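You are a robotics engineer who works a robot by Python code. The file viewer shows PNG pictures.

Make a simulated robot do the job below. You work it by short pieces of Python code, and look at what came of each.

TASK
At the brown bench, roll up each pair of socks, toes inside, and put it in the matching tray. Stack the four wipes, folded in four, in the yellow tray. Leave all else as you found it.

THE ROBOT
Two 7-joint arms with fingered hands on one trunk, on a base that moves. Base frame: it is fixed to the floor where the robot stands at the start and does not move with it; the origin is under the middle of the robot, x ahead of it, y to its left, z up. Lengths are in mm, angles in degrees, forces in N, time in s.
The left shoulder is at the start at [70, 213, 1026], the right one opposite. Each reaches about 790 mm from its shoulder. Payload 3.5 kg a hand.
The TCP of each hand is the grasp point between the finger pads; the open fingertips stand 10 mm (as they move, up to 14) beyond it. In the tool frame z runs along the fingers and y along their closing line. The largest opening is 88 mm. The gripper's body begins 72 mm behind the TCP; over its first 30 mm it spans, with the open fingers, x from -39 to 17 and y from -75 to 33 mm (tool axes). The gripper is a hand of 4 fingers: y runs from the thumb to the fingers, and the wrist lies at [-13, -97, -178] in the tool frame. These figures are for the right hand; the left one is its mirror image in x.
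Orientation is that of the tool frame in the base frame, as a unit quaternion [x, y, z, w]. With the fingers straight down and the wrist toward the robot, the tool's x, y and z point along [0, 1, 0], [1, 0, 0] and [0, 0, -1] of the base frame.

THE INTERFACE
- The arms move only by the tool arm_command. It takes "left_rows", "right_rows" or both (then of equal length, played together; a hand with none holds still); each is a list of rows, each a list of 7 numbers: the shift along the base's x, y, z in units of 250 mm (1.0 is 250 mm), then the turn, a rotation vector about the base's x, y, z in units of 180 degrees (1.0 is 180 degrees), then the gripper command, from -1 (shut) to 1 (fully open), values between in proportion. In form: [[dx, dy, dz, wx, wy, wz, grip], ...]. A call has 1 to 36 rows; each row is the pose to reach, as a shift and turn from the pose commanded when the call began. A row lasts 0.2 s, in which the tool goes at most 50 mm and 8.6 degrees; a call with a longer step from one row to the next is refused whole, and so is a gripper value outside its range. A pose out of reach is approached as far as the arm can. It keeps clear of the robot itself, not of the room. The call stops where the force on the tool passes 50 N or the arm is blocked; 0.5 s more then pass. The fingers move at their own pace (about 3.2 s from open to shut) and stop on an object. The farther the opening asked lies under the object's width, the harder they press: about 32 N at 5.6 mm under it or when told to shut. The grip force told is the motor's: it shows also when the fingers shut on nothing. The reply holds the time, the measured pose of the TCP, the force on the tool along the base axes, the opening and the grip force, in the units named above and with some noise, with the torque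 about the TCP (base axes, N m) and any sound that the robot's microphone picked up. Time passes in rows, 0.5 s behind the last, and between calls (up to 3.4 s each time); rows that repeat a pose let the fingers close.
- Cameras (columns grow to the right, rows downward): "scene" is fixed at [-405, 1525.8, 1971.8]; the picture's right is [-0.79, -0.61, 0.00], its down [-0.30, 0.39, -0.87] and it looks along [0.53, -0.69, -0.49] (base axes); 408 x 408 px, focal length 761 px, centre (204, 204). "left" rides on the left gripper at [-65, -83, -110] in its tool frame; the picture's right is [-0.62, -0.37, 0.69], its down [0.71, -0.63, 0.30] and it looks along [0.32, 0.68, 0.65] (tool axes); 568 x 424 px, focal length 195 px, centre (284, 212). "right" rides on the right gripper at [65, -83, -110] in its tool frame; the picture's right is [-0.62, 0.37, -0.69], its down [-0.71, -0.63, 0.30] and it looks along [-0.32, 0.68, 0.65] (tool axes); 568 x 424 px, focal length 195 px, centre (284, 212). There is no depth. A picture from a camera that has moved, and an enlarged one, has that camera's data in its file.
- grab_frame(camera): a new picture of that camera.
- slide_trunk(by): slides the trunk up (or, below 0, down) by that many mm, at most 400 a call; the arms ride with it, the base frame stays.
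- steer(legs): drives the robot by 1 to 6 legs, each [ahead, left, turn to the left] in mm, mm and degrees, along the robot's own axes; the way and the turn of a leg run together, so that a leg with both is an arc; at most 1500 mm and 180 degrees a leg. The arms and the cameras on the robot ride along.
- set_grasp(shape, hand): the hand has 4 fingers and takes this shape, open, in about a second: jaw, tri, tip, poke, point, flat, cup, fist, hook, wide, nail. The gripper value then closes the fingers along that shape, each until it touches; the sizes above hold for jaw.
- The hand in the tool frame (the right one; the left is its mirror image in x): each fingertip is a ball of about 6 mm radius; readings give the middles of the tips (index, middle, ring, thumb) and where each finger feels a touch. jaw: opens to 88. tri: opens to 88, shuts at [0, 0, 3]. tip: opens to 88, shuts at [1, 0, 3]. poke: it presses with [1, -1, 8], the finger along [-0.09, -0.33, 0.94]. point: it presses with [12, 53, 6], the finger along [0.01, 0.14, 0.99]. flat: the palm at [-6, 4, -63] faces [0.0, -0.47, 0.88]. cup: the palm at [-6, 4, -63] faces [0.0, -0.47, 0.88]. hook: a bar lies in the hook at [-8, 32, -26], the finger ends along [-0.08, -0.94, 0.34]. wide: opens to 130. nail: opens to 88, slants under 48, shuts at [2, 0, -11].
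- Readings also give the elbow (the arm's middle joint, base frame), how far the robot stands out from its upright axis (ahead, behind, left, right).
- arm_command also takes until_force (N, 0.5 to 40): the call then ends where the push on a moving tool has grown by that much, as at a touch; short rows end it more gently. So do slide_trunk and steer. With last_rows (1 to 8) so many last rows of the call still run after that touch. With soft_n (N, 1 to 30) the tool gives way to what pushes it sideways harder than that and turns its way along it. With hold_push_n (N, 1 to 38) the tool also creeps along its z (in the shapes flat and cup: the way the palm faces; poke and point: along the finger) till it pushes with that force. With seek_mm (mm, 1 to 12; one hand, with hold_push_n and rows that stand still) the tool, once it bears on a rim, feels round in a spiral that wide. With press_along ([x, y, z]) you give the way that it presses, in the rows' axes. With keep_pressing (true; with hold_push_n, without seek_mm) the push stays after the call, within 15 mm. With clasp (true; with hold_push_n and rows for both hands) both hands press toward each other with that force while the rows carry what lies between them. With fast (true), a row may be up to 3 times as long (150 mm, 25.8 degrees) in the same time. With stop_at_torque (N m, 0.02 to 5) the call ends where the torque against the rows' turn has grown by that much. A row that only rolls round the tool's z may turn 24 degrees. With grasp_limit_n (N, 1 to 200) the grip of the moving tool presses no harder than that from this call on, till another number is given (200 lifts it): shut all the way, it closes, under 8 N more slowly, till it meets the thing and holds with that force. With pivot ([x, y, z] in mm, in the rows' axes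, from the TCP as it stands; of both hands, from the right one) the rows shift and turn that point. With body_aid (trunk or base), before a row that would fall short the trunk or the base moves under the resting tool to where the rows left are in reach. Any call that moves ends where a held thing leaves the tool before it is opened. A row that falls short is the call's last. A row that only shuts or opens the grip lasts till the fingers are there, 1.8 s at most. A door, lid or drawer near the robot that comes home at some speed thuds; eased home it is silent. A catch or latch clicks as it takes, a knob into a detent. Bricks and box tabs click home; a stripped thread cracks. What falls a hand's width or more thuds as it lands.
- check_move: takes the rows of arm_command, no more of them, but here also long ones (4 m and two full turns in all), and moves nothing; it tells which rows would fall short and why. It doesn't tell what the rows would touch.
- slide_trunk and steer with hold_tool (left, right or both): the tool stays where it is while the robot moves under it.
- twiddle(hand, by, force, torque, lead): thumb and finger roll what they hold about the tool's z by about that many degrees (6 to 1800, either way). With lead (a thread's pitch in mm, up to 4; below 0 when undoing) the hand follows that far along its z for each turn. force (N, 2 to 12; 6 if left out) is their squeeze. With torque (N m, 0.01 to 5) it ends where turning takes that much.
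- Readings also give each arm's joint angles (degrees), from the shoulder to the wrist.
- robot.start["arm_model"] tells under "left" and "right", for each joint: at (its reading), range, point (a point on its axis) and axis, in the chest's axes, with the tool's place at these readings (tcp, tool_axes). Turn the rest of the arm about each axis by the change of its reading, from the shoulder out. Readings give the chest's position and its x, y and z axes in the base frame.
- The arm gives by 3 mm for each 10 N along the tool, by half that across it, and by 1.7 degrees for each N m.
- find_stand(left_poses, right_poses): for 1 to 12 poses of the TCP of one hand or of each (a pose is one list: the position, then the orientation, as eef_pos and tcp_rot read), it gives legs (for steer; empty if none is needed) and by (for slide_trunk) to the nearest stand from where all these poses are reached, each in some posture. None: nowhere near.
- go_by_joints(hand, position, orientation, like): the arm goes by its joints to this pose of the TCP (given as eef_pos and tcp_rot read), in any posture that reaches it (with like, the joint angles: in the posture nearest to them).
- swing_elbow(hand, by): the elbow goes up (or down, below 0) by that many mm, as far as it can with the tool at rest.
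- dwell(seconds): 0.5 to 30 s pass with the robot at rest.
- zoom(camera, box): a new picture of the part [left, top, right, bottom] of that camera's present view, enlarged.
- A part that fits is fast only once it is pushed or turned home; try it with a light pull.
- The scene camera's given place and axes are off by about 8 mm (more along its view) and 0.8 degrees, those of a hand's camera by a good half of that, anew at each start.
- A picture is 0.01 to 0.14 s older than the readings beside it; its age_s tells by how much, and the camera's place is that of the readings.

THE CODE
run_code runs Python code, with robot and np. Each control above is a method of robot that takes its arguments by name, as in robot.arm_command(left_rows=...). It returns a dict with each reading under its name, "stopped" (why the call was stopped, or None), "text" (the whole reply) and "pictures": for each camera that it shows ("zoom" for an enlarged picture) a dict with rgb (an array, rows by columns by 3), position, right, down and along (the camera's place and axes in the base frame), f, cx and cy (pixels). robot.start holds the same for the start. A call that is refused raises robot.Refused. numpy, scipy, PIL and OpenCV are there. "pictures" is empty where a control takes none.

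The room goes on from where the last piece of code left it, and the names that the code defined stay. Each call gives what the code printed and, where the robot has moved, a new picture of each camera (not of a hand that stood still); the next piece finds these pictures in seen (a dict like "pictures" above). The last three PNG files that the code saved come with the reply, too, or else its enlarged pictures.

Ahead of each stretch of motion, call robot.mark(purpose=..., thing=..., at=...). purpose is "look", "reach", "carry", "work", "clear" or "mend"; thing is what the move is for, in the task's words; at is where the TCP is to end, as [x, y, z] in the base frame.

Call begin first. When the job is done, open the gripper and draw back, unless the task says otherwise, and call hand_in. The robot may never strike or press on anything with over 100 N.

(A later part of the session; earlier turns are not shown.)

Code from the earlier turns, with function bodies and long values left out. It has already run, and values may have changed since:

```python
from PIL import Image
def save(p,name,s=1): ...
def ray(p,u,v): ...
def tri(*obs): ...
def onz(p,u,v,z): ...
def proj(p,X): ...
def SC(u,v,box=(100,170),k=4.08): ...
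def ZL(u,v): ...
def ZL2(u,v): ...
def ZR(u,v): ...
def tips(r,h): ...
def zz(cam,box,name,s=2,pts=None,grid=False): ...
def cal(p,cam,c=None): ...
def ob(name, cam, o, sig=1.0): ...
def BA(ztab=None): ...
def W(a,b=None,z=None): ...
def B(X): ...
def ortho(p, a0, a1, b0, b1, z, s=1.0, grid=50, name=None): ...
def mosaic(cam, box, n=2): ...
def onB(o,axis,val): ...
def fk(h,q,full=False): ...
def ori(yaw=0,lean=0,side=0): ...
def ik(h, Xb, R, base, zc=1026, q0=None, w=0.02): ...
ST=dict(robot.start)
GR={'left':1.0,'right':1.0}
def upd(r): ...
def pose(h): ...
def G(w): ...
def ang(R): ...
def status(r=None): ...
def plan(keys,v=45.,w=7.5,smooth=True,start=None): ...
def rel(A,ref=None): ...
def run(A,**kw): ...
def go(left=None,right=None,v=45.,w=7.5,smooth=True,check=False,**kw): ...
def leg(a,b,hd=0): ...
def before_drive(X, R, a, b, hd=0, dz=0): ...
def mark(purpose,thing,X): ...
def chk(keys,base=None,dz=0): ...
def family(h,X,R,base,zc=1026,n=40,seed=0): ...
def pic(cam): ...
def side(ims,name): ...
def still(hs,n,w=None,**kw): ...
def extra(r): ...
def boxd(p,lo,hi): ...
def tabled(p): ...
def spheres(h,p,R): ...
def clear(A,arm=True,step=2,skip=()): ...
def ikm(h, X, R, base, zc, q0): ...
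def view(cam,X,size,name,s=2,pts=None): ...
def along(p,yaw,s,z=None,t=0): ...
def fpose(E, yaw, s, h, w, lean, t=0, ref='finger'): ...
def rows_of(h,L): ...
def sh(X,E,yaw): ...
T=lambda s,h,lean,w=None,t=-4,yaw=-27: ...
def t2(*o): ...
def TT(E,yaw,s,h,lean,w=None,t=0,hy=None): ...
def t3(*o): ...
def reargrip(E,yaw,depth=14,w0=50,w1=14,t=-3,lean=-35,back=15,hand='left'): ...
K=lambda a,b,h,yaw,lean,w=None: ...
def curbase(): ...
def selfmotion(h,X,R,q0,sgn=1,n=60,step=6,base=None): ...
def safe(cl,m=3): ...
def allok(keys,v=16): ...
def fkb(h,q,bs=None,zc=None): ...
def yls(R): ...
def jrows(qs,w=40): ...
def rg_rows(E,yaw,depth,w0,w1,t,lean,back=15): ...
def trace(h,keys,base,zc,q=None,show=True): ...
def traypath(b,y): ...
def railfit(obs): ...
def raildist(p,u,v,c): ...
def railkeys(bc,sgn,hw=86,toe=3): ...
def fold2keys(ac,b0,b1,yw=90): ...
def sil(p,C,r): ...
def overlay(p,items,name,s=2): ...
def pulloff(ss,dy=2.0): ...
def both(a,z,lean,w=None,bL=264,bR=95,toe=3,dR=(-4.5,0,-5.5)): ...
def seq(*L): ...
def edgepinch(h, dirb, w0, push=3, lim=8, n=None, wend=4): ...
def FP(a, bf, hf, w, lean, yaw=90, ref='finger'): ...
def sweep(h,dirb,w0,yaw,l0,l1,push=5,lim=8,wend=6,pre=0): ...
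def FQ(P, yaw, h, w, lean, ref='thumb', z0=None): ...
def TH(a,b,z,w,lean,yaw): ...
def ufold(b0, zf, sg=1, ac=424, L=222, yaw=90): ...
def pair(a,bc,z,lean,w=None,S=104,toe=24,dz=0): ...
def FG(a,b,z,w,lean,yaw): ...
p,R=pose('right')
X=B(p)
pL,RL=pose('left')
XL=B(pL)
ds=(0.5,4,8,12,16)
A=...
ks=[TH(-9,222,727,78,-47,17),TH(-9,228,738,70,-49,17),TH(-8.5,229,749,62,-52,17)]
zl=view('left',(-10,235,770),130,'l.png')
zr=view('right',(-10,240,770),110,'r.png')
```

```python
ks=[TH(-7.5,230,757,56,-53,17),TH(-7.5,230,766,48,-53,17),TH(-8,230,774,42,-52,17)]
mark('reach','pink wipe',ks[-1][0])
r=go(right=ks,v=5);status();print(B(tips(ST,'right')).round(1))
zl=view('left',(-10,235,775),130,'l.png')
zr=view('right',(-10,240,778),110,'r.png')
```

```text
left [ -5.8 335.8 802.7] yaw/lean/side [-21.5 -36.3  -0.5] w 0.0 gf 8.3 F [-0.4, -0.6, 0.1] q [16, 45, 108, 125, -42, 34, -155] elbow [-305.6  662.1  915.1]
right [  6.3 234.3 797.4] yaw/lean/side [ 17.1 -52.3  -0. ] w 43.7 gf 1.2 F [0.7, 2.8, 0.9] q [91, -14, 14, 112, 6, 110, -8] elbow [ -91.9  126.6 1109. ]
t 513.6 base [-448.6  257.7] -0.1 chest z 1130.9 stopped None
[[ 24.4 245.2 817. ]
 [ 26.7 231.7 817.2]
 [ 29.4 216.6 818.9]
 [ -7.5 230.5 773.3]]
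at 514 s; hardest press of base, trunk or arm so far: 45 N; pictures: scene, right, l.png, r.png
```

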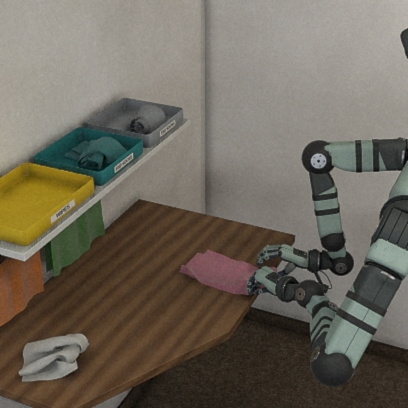

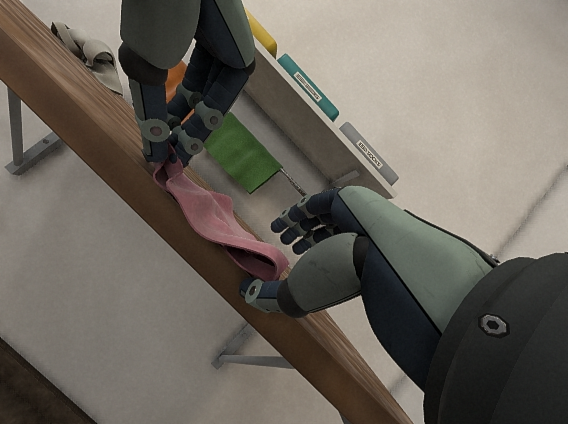

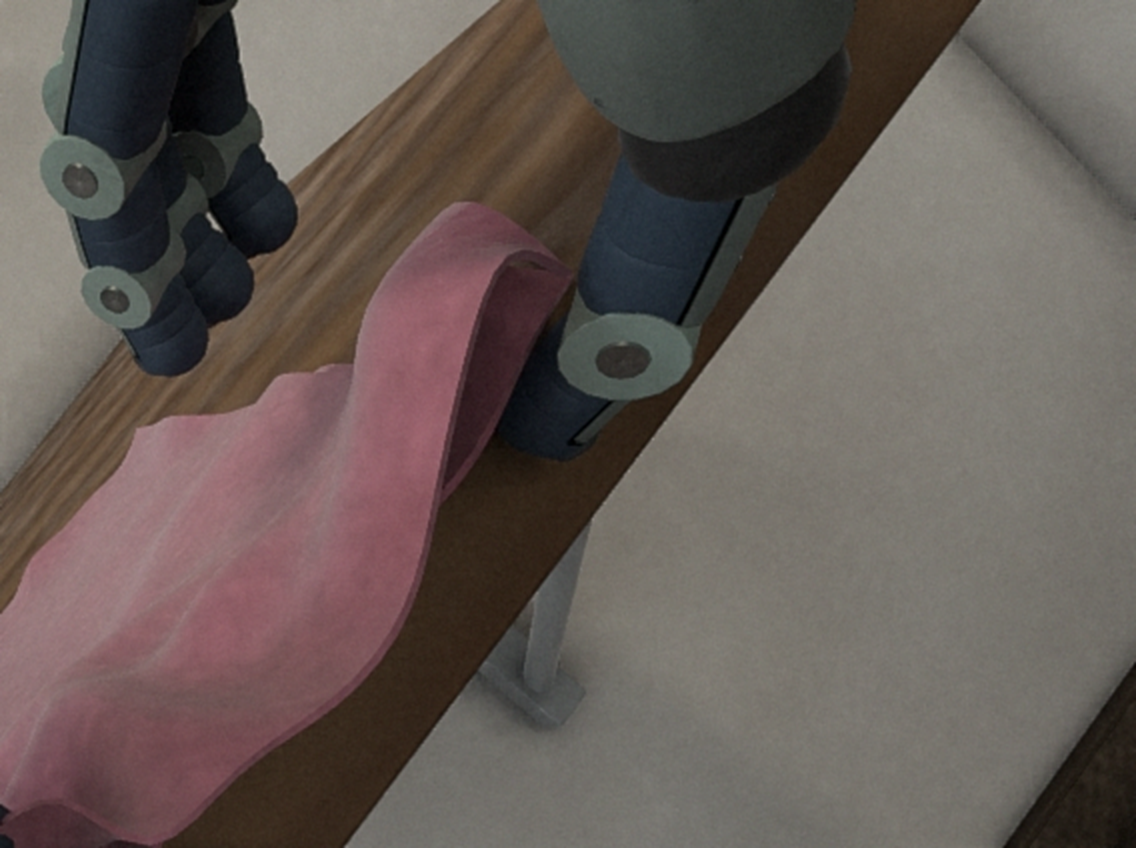

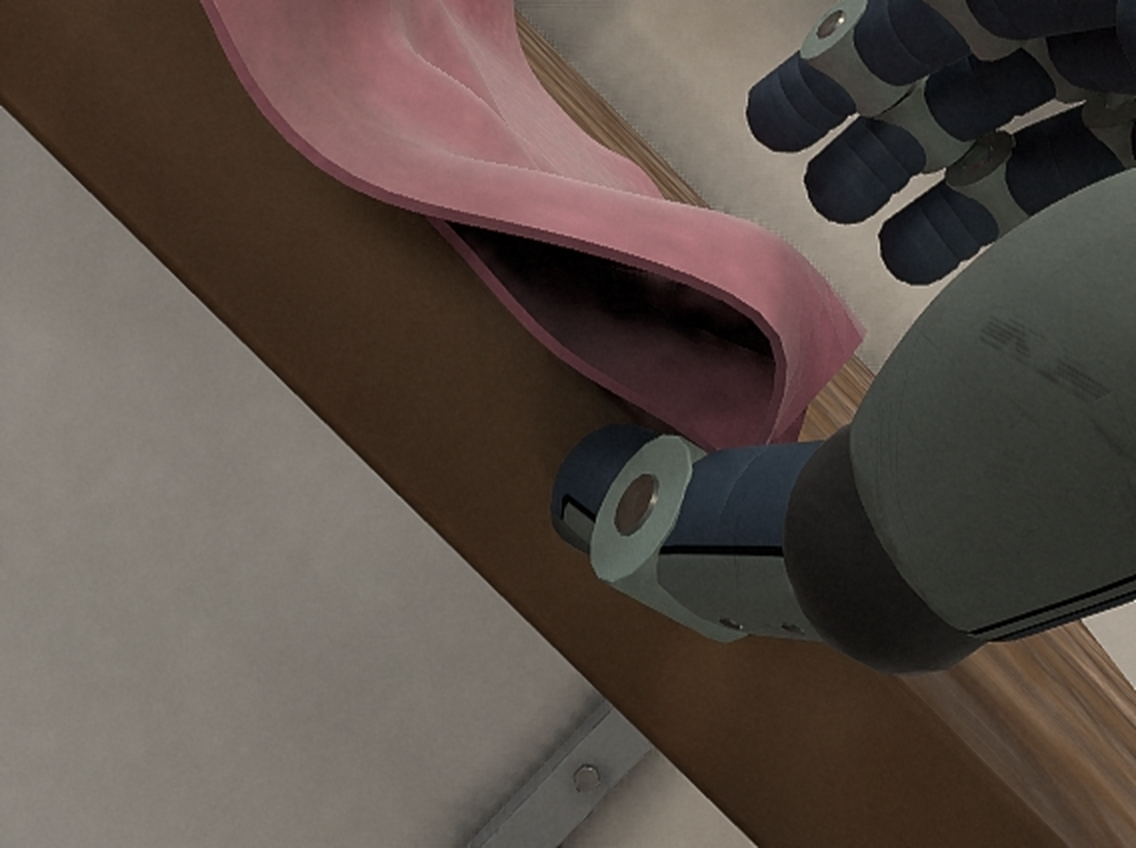

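```python
ks=[TH(-8,230,775,34,-46,17),TH(-8,230,776,24,-38,17),TH(-8,230,776,17,-30,17),TH(-8,230,776,17,-27,17)]
mark('reach','pink wipe',ks[-1][0])
r=go(right=ks,v=5,w=4);status();print(B(tips(ST,'right')).round(1))
zl=view('left',(-10,235,780),130,'l.png')
zr=view('right',(-5,240,782),110,'r.png')
```

```text
left [ -6.1 335.4 802.7] yaw/lean/side [-21.6 -36.3  -0.3] w 0.0 gf 8.2 F [-0.4, -0.6, 0.1] q [16, 45, 108, 125, -42, 34, -155] elbow [-305.6  662.1  915.1]
right [  2.  233.  785.2] yaw/lean/side [ 16.7 -26.5   0.2] w 17.8 gf 4.8 F [-2.4, 0.7, 1.1] q [100, 2, 29, 120, 9, 79, -22] elbow [ -81.8   48.2 1158.9]
t 515.6 base [-448.6  257.7] -0.1 chest z 1130.8 stopped None
[[  9.7 240.7 787.8]
 [ 16.5 227.6 788.5]
 [ 17.8 213.9 789.5]
 [ -5.9 230.8 781.1]]
at 516 s; hardest press of base, trunk or arm so far: 45 N; pictures: scene, right, l.png, r.png
```

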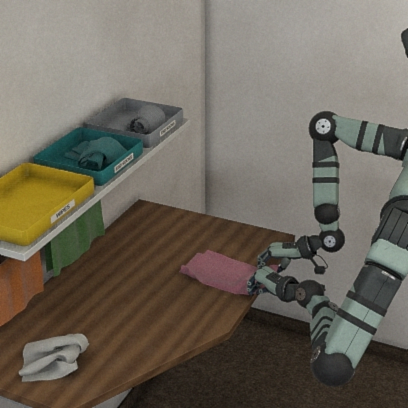

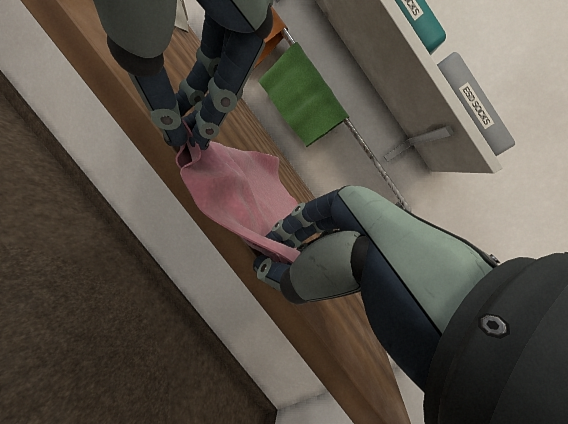

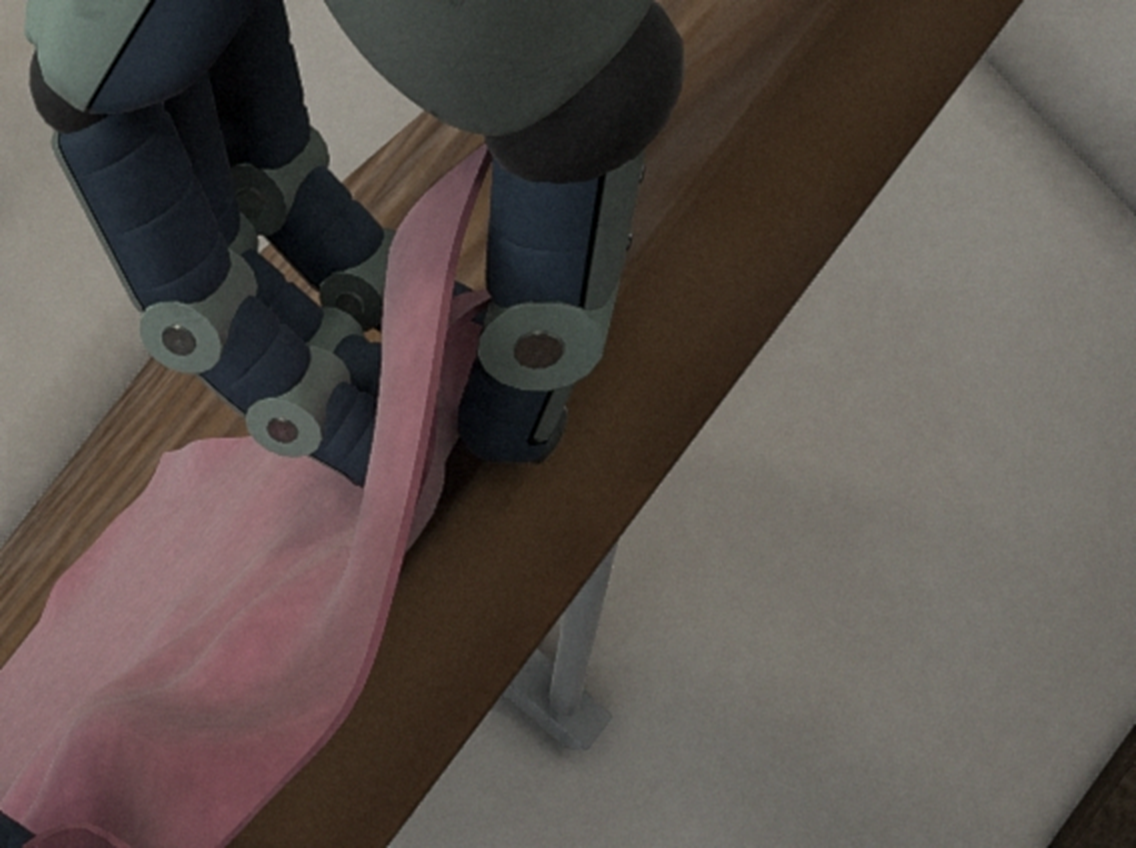

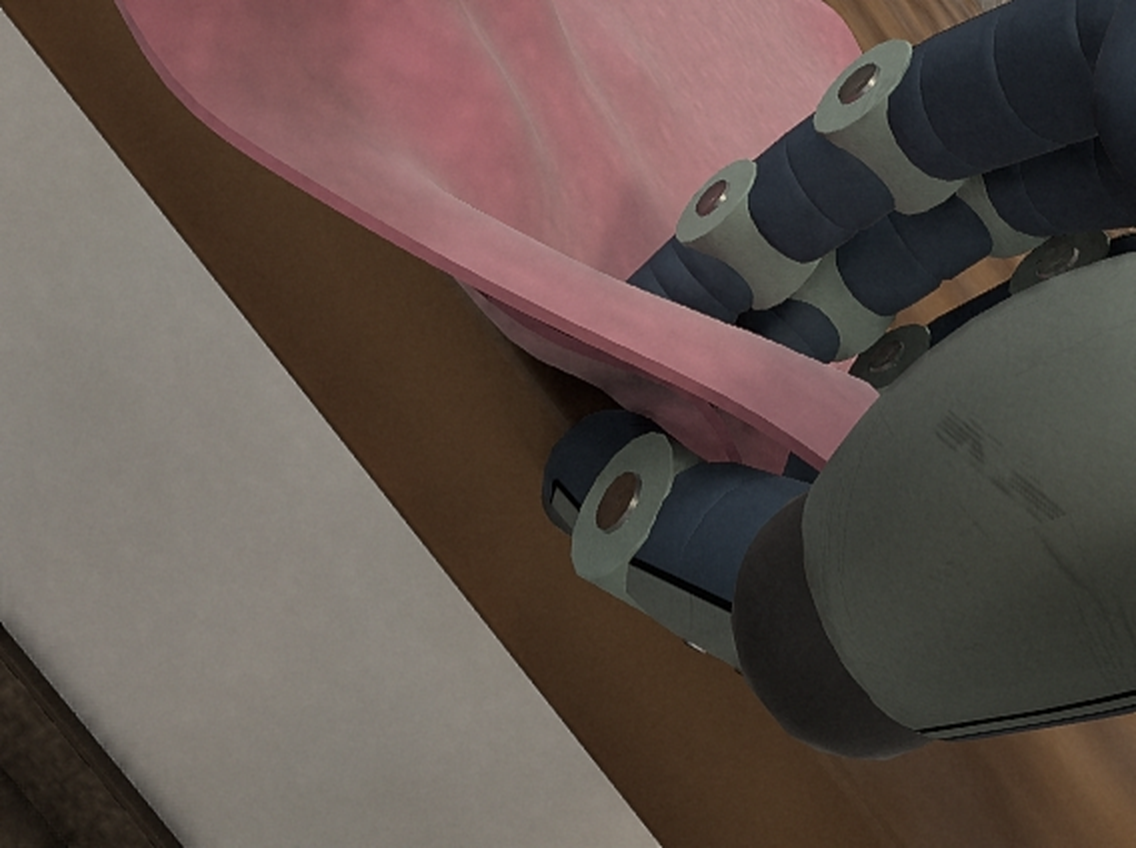

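```python
ks=[FG(13,236,788,16,-20,17),FG(12,236,788,12,-13,17),FG(9,235,788,0,-10,17)]
mark('reach','pink wipe',ks[-1][0])
r=go(right=ks,v=5,w=4,grasp_limit_n=10);r=still(['right'],2,0);status();print(B(tips(ST,'right')).round(1))
zl=view('left',(-0,235,785),130,'l.png')
zr=view('right',(0,240,786),110,'r.png')
```

```text
left [ -6.  335.6 802.7] yaw/lean/side [-21.5 -36.3  -0.5] w 0.0 gf 7.6 F [-0.1, -0.6, -0.3] q [16, 45, 108, 125, -42, 34, -155] elbow [-305.6  662.1  915.1]
right [  4.  233.3 790. ] yaw/lean/side [ 17.3 -10.3  -0.5] w 7.7 gf 10.1 F [0.7, 1.4, 1.2] q [90, 21, 61, 118, 45, 58, -26] elbow [ -92.5  -36.6 1117. ]
t 518.4 base [-448.6  257.7] -0.1 chest z 1131.3 stopped None
[[1.080e+01 2.404e+02 7.881e+02]
 [1.690e+01 2.269e+02 7.894e+02]
 [1.570e+01 2.126e+02 7.917e+02]
 [2.000e-01 2.327e+02 7.883e+02]]
at 518 s; hardest press of base, trunk or arm so far: 45 N; pictures: scene, right, l.png, r.png
```

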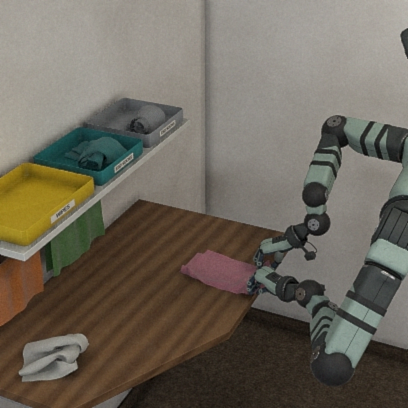

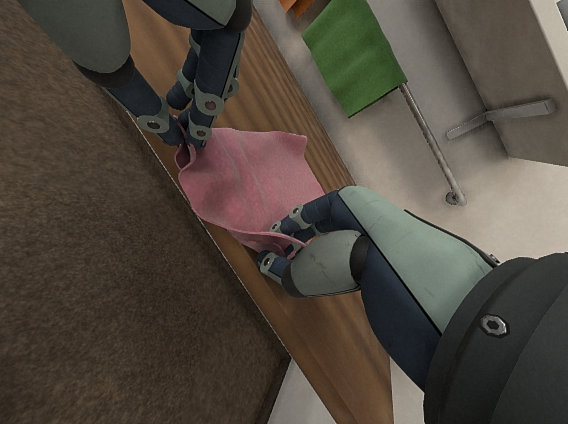

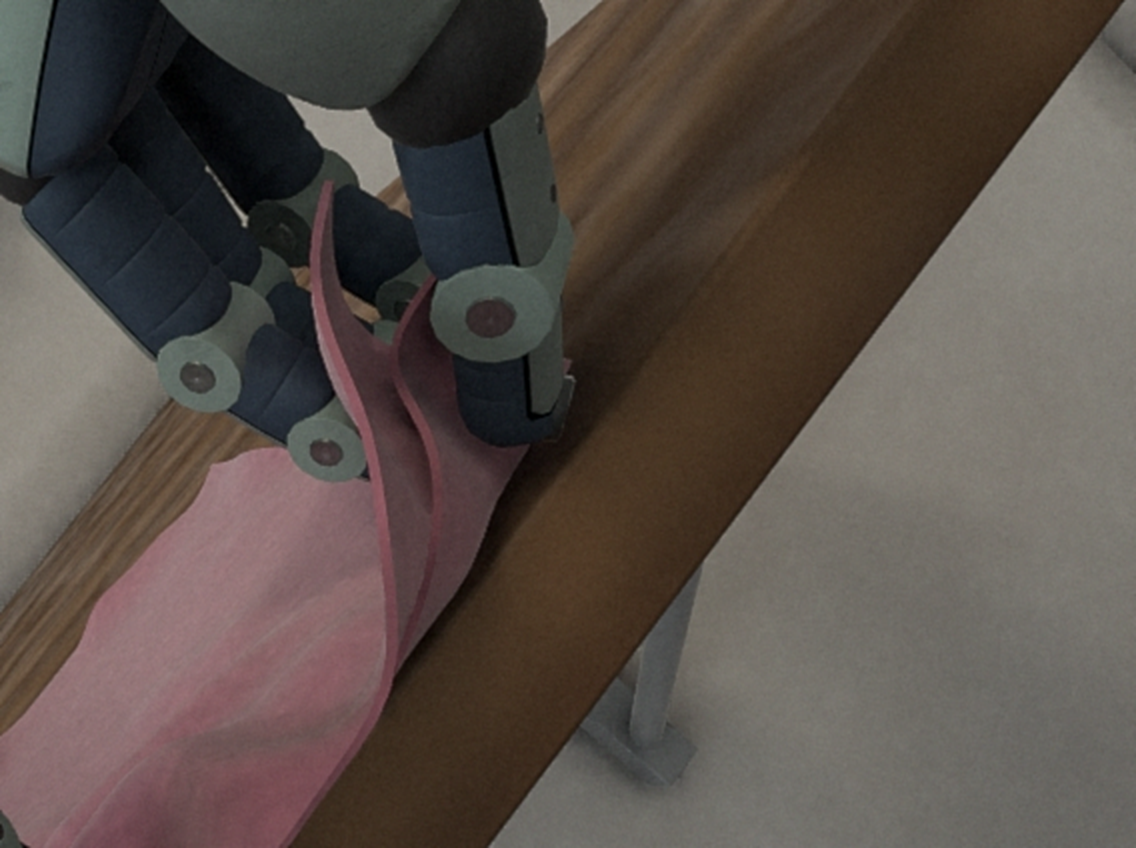

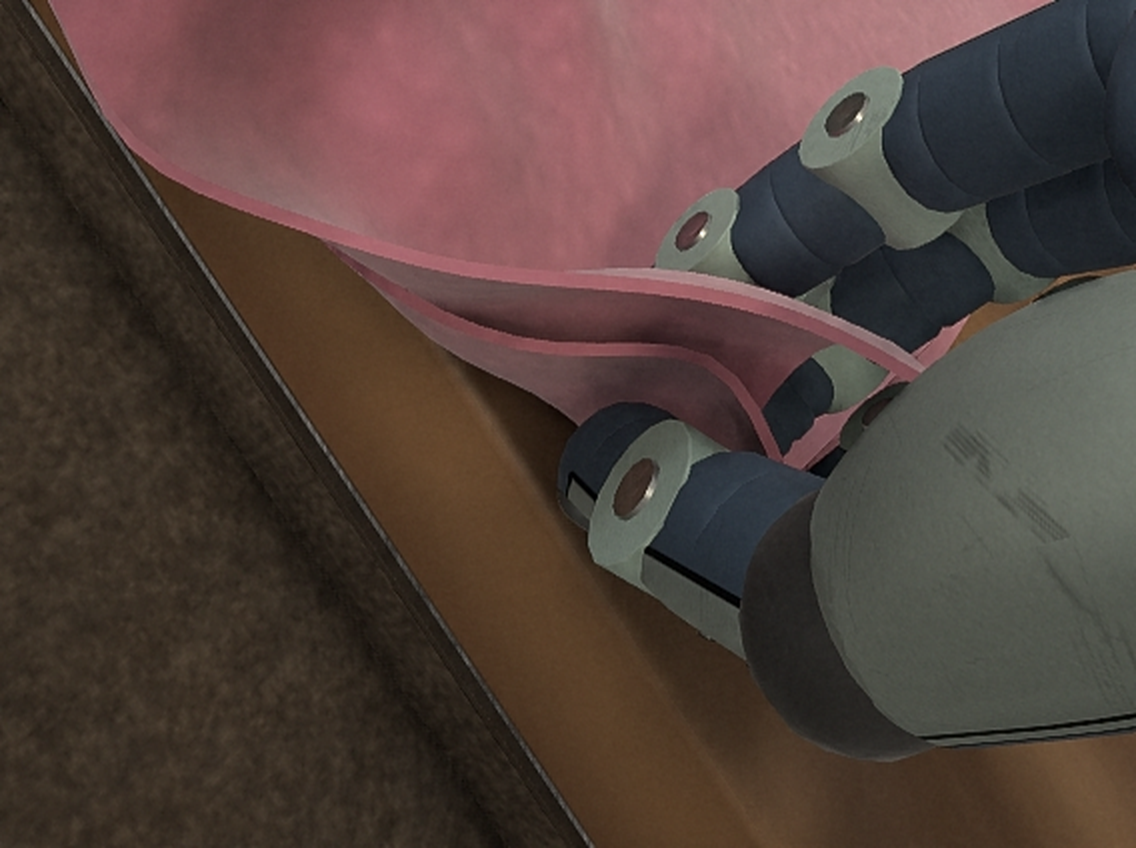

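```python
ks=seq({'left':((2,337,822),ori(-22,-35),None),'right':((8,231,815),ori(19,-16),None)},
 pair(35,283,880,-32,S=110,toe=23,dz=-4),pair(95,278,970,-36,S=112,toe=24,dz=-4),pair(140,272,1060,-38,S=112,toe=24,dz=-4))
ks_all={h:ks[h]+[pair(150,262,1250,-42,S=112,toe=24,dz=-4)[h],pair(150,258,1420,-46,S=112,toe=24,dz=-4)[h]] for h in ks}
print(allok(ks_all,v=30))
if allok(ks,v=22):
    mark('carry','pink wipe',(140,272,1060))
    r=go(**ks,v=22);status()
    zs=view('scene',(140,272,950),480,'s.png')
    Image.fromarray(pic('left')['rgb']).resize((1136,848),Image.BICUBIC).save('l.png')
    Image.fromarray(pic('right')['rgb']).resize((1136,848),Image.BICUBIC).save('r.png')
```

```text
True
left [ 140.6  327.8 1059.9] yaw/lean/side [-24.2 -38.   -0. ] w 0.0 gf 7.3 F [-0.5, -1.3, -0.2] q [72, 44, 124, 117, 43, 45, -79] elbow [-151.3  657.4 1074. ]
right [ 140.5  215.6 1056.3] yaw/lean/side [ 23.7 -38.1   0.5] w 7.6 gf 10.1 F [0.4, 2.8, 0.7] q [138, 23, 34, 117, 2, 40, -37] elbow [-171.6  -53.9 1320.9]
t 521.6 base [-448.6  257.7] -0.1 chest z 1131.3 stopped None
at 524 s; hardest press of base, trunk or arm so far: 45 N; pictures: scene, right, left, s.png, l.png, r.png
```

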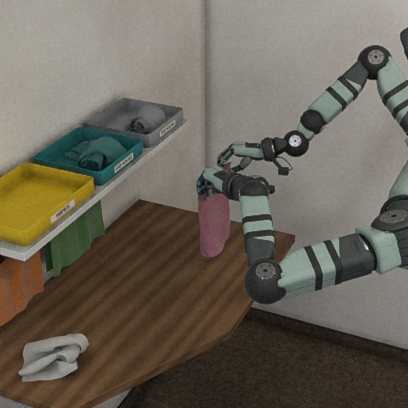

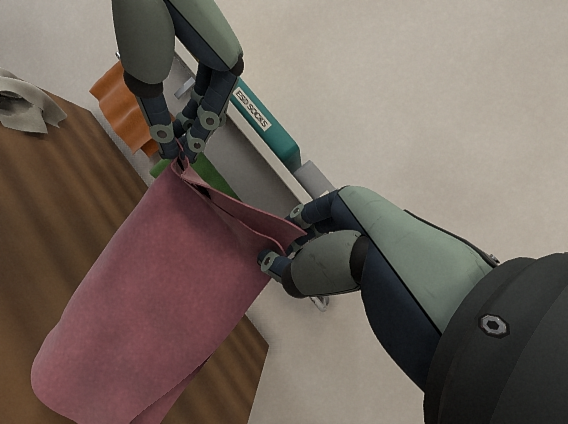

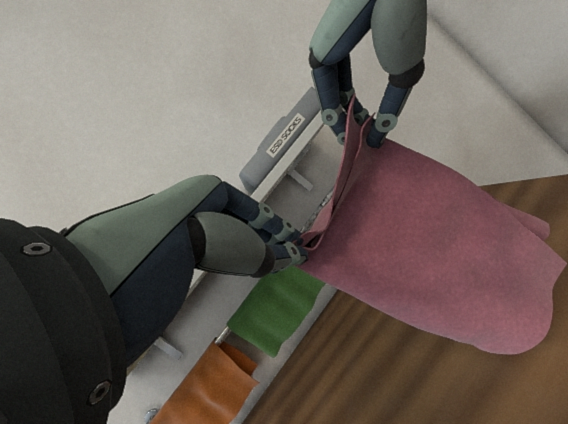

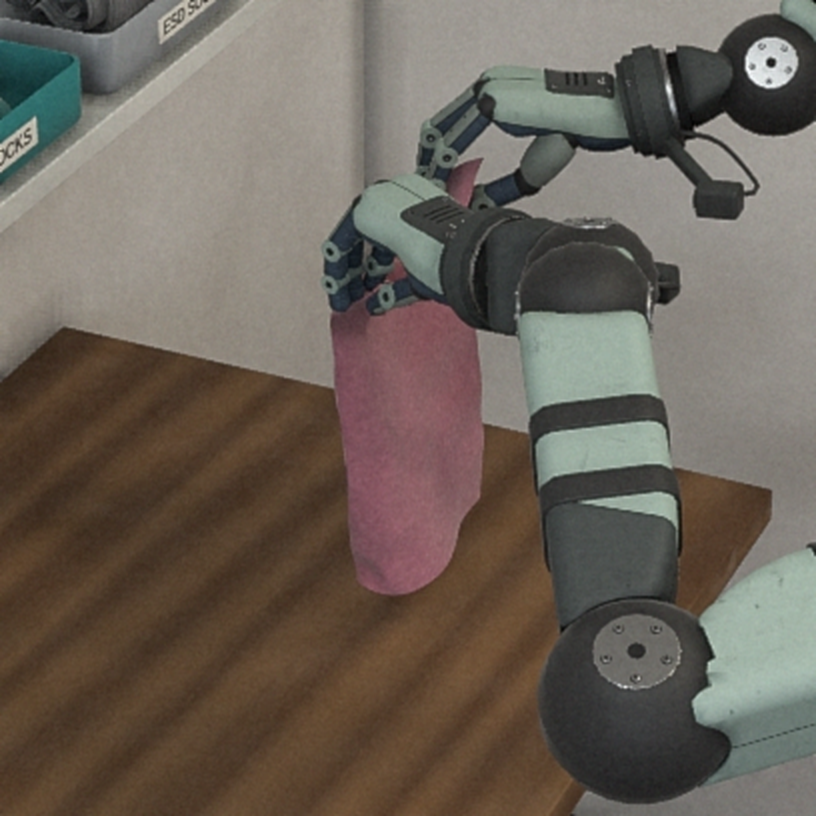

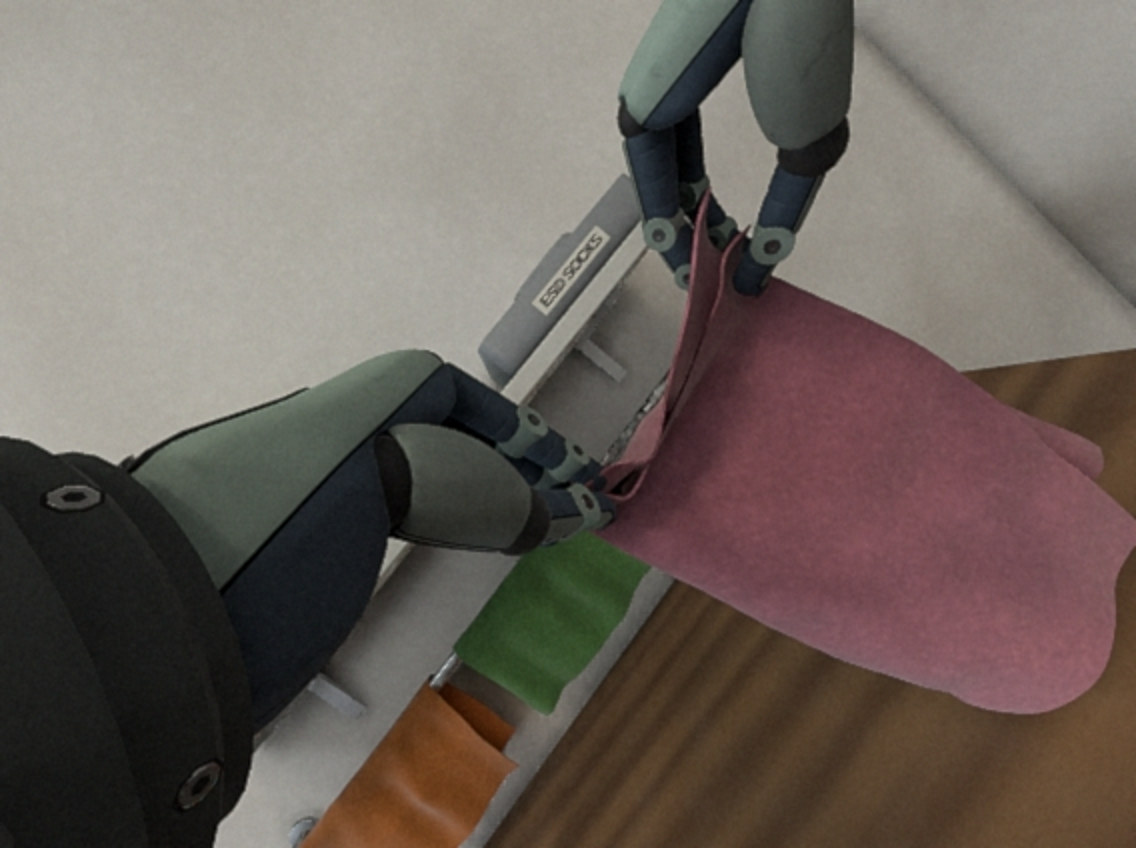

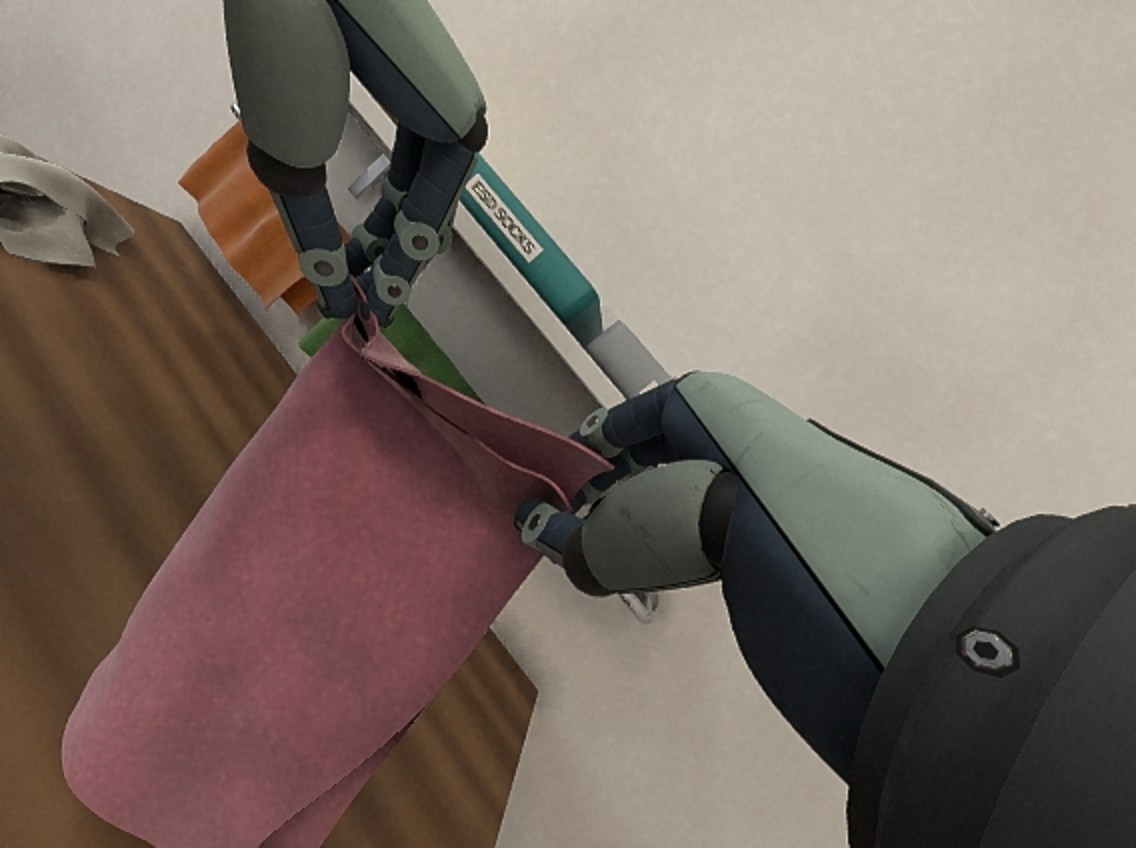

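```python
def ukeys(bc,zf,ae=378,L=230,S=112,toe=24,dz=-4):
    P1=[(ae-30,L+22,-46),(ae+5,L+2,-44),(ae+32,L-22,-42),(ae+68,L-58,-40),(ae+100,L-90,-38),(ae+122,L-114,-36)]
    P2=[(ae+108,104,-35),(ae+80,88,-33),(ae+50,60,-30),(ae+26,32,-26),(ae+14,19,-22)]
    f=lambda P:seq(*[pair(a,bc,zf+h,l,S=S,toe=toe,dz=dz) for a,h,l in P])
    return f(P1),f(P2)
k1,k2=ukeys(680,1123)
kk={h:k1[h]+k2[h] for h in k1}
for base in ((-230,680,0),(-200,680,0)):
    print(base,chk(kk,base=base))
    for h in kk:
        q=ST[h+'_joint angles'];out=[]
        for k in kk[h]:
            q,e,pts=ik(h,k[0],k[1],base,1131,q);out.append((e,int(q[3]),pts[3].round().tolist()))
        print(h,out[::2])
up=seq(pair(120,266,1180,-41,S=112,toe=24,dz=-4),pair(85,258,1385,-46,S=112,toe=24,dz=-4))
print(allok(up,v=40))
```

```text
(-230, 680, 0) every row is in reach
left [(0.0, 81, [82.0, 999.0, 1267.0]), (0.0, 71, [96.0, 986.0, 1248.0]), (0.0, 57, [113.0, 964.0, 1223.0]), (0.0, 57, [117.0, 962.0, 1211.0]), (0.0, 78, [112.0, 998.0, 1187.0]), (0.0, 84, [112.0, 1001.0, 1182.0])]
right [(0.0, 92, [-66.0, 370.0, 1396.0]), (0.0, 81, [-15.0, 392.0, 1379.0]), (0.0, 67, [44.0, 418.0, 1341.0]), (0.0, 67, [56.0, 421.0, 1330.0]), (0.0, 87, [28.0, 398.0, 1350.0]), (0.0, 94, [20.0, 397.0, 1356.0])]
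(-200, 680, 0) every row is in reach
left [(0.0, 88, [103.0, 1008.0, 1274.0]), (0.0, 79, [120.0, 1000.0, 1250.0]), (0.0, 69, [137.0, 986.0, 1220.0]), (0.0, 68, [142.0, 986.0, 1207.0]), (0.0, 87, [135.0, 1013.0, 1189.0]), (0.0, 93, [135.0, 1014.0, 1187.0])]
right [(0.0, 98, [-50.0, 353.0, 1393.0]), (0.0, 89, [-0.0, 371.0, 1380.0]), (0.0, 77, [57.0, 394.0, 1349.0]), (0.0, 77, [70.0, 398.0, 1340.0]), (0.0, 95, [45.0, 376.0, 1353.0]), (0.0, 101, [39.0, 376.0, 1358.0])]
True
at 524 s; hardest press of base, trunk or arm so far: 45 N; pictures: scene
```

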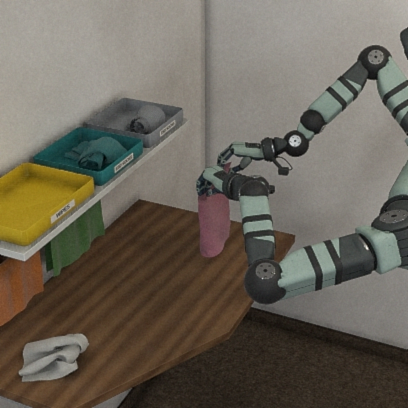

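```python
mark('carry','pink wipe',(303,680,1385))
r=go(**up,v=40)
r=upd(robot.steer(legs=[leg(-230,680,0)]));status()
Image.fromarray(pic('scene')['rgb']).resize((816,816),Image.BICUBIC).save('s.png')
pl=pic('left');pr=pic('right')
Image.fromarray(pl['rgb']).resize((1136,848),Image.BICUBIC).save('l.png')
Image.fromarray(pr['rgb']).resize((1136,848),Image.BICUBIC).save('r.png')
```

```text
left [ 302.9  719.3 1386.5] yaw/lean/side [-25.4 -46.1   0.6] w 0.0 gf 8.3 F [-0.1, -1.7, -0.1] q [130, 32, 115, 92, 71, 18, -50] elbow [  42.8 1018.5 1310. ]
right [ 301.8  606.8 1382.1] yaw/lean/side [ 23.4 -46.3  -0.1] w 7.6 gf 10.2 F [0.7, 3.4, 0.8] q [157, 34, 72, 98, 44, 4, -35] elbow [ -52.4  314.6 1366. ]
t 529.7 base [-221.7  675.1] -0.8 chest z 1130.5 stopped None
at 531 s; hardest press of base, trunk or arm so far: 45 N; pictures: scene, right, left, s.png, l.png, r.png
```

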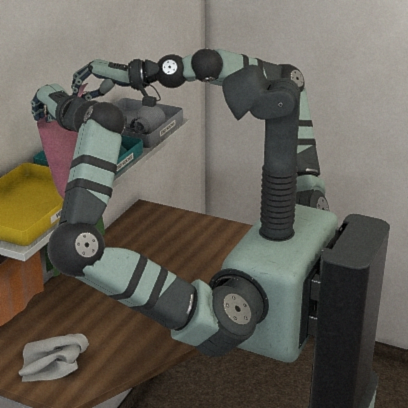

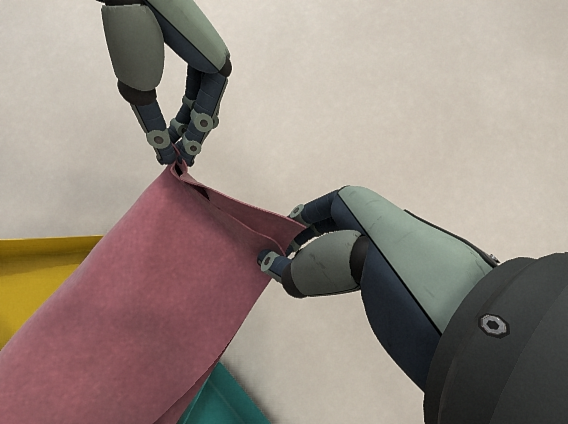

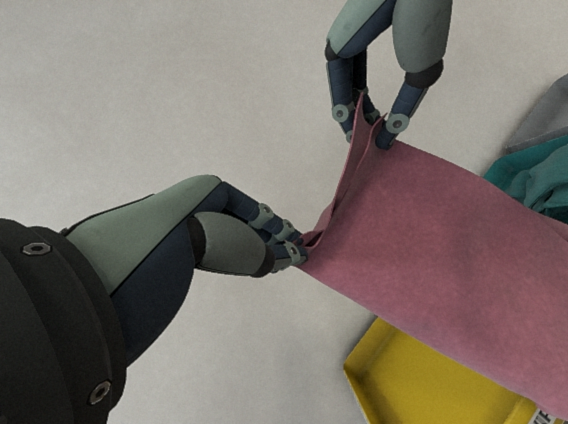

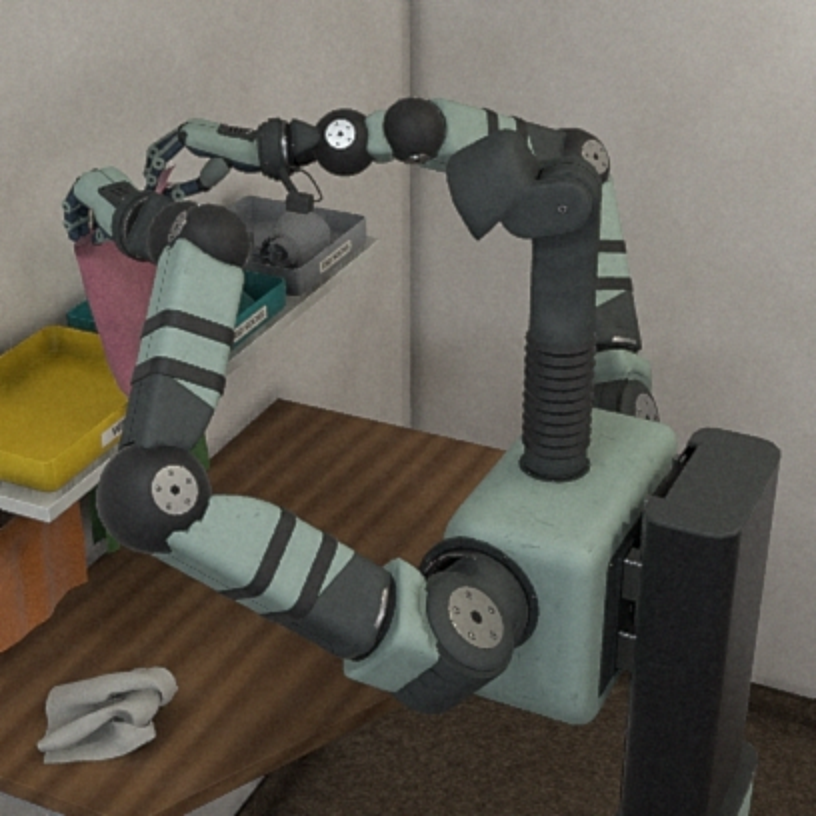

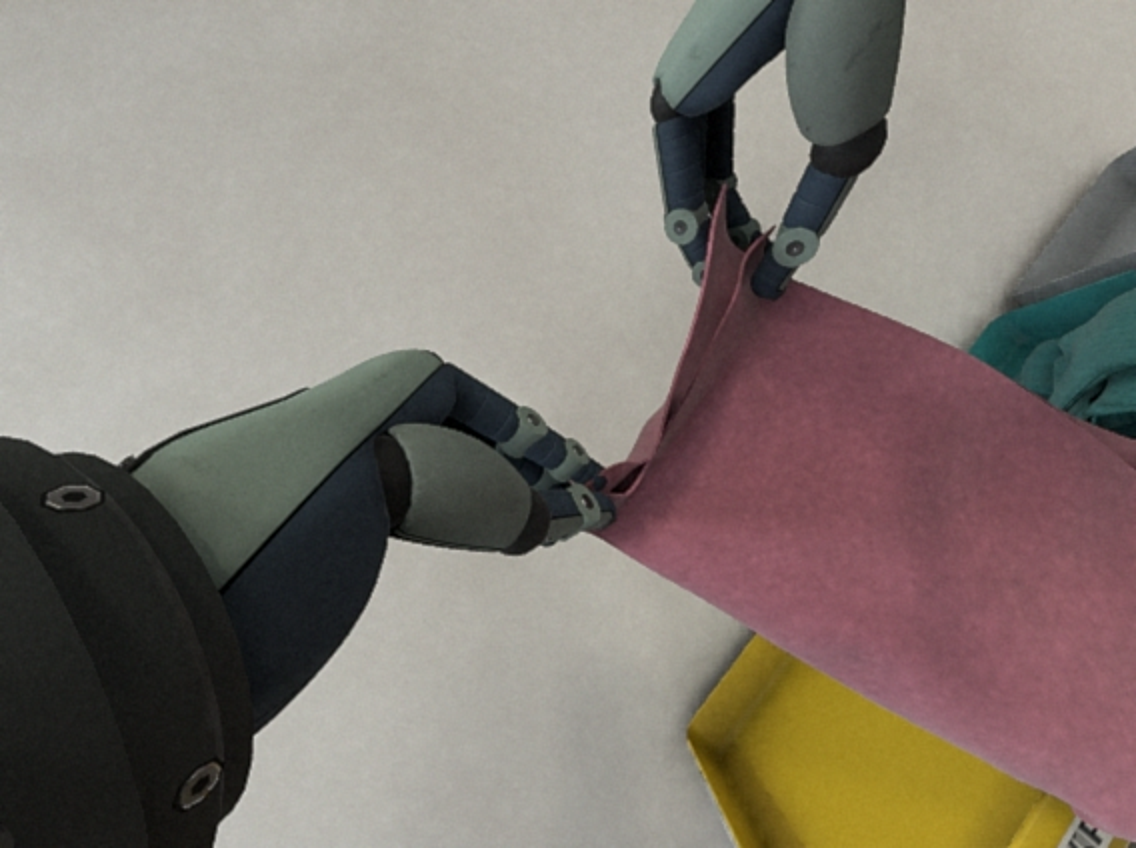

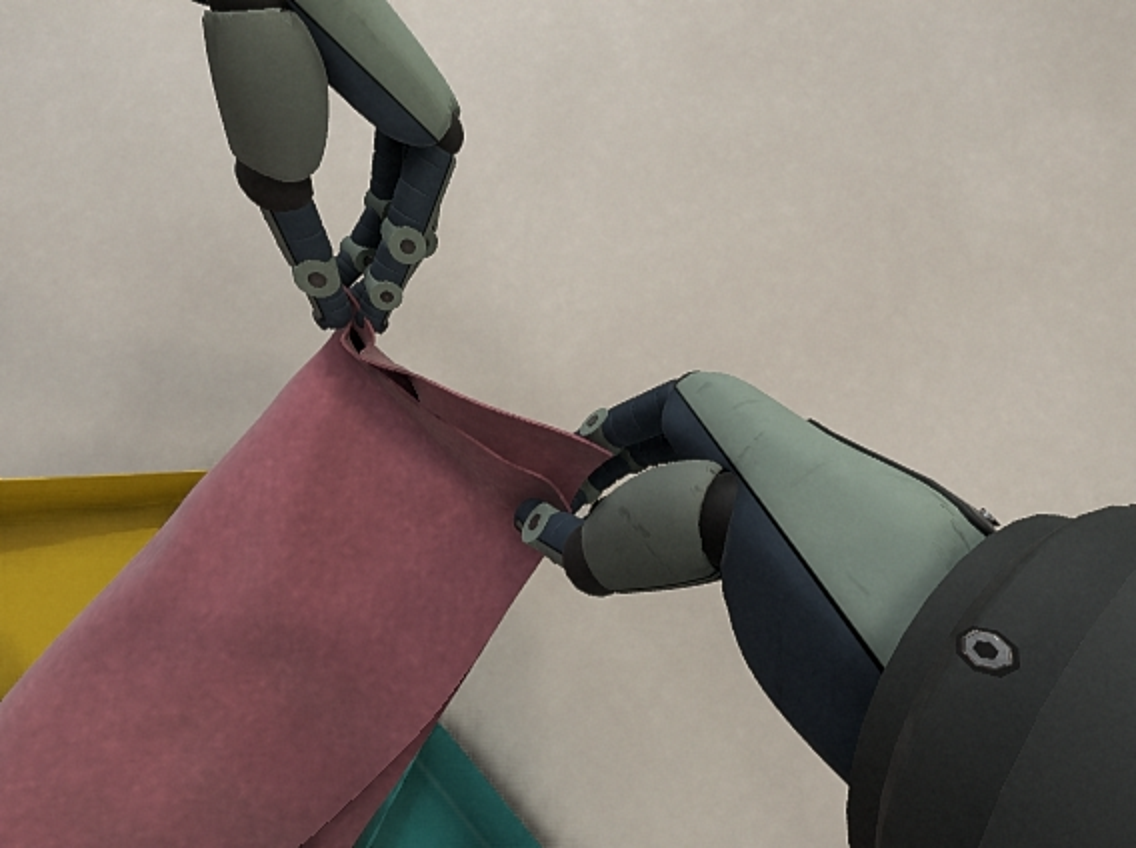

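```python
print(onB((pl,344,369),2,1160),onB((pl,522,397),2,1160),onB((pr,100,236),2,1160),onB((pr,220,362),2,1160))
ks=seq(pair(345,674,1380,-42,S=112,toe=24,dz=-4),pair(388,680,1366,-36,S=112,toe=24,dz=-4))
if allok(ks,v=14):
    mark('work','pink wipe',(388,680,1366))
    r=go(**ks,v=14);status()
    zs=view('scene',(400,680,1230),420,'s.png')
    pl=pic('left');pr=pic('right')
    Image.fromarray(pl['rgb']).resize((1136,848),Image.BICUBIC).save('l.png')
    Image.fromarray(pr['rgb']).resize((1136,848),Image.BICUBIC).save('r.png')
```

```text
[ 506.3  816.8 1160. ] [ 320.7  688.7 1160. ] [ 484.5  818.7 1160. ] [ 519.5  520.6 1160. ]
left [ 391.   738.3 1364.9] yaw/lean/side [-23.9 -36.1  -0.1] w 0.0 gf 8.2 F [-0.2, -1.7, -0.1] q [130, 24, 106, 64, 66, 8, -67] elbow [  59.3  975.5 1317.9]
right [ 391.8  625.8 1361.4] yaw/lean/side [ 24.  -36.1  -0.1] w 7.7 gf 9.8 F [0.5, 3.5, 0.5] q [148, 19, 66, 69, 40, -12, -44] elbow [   2.4  386.9 1369. ]
t 535.0 base [-221.6  675.4] -0.8 chest z 1130.5 stopped None
at 537 s; hardest press of base, trunk or arm so far: 45 N; pictures: scene, right, left, s.png, l.png, r.png
```

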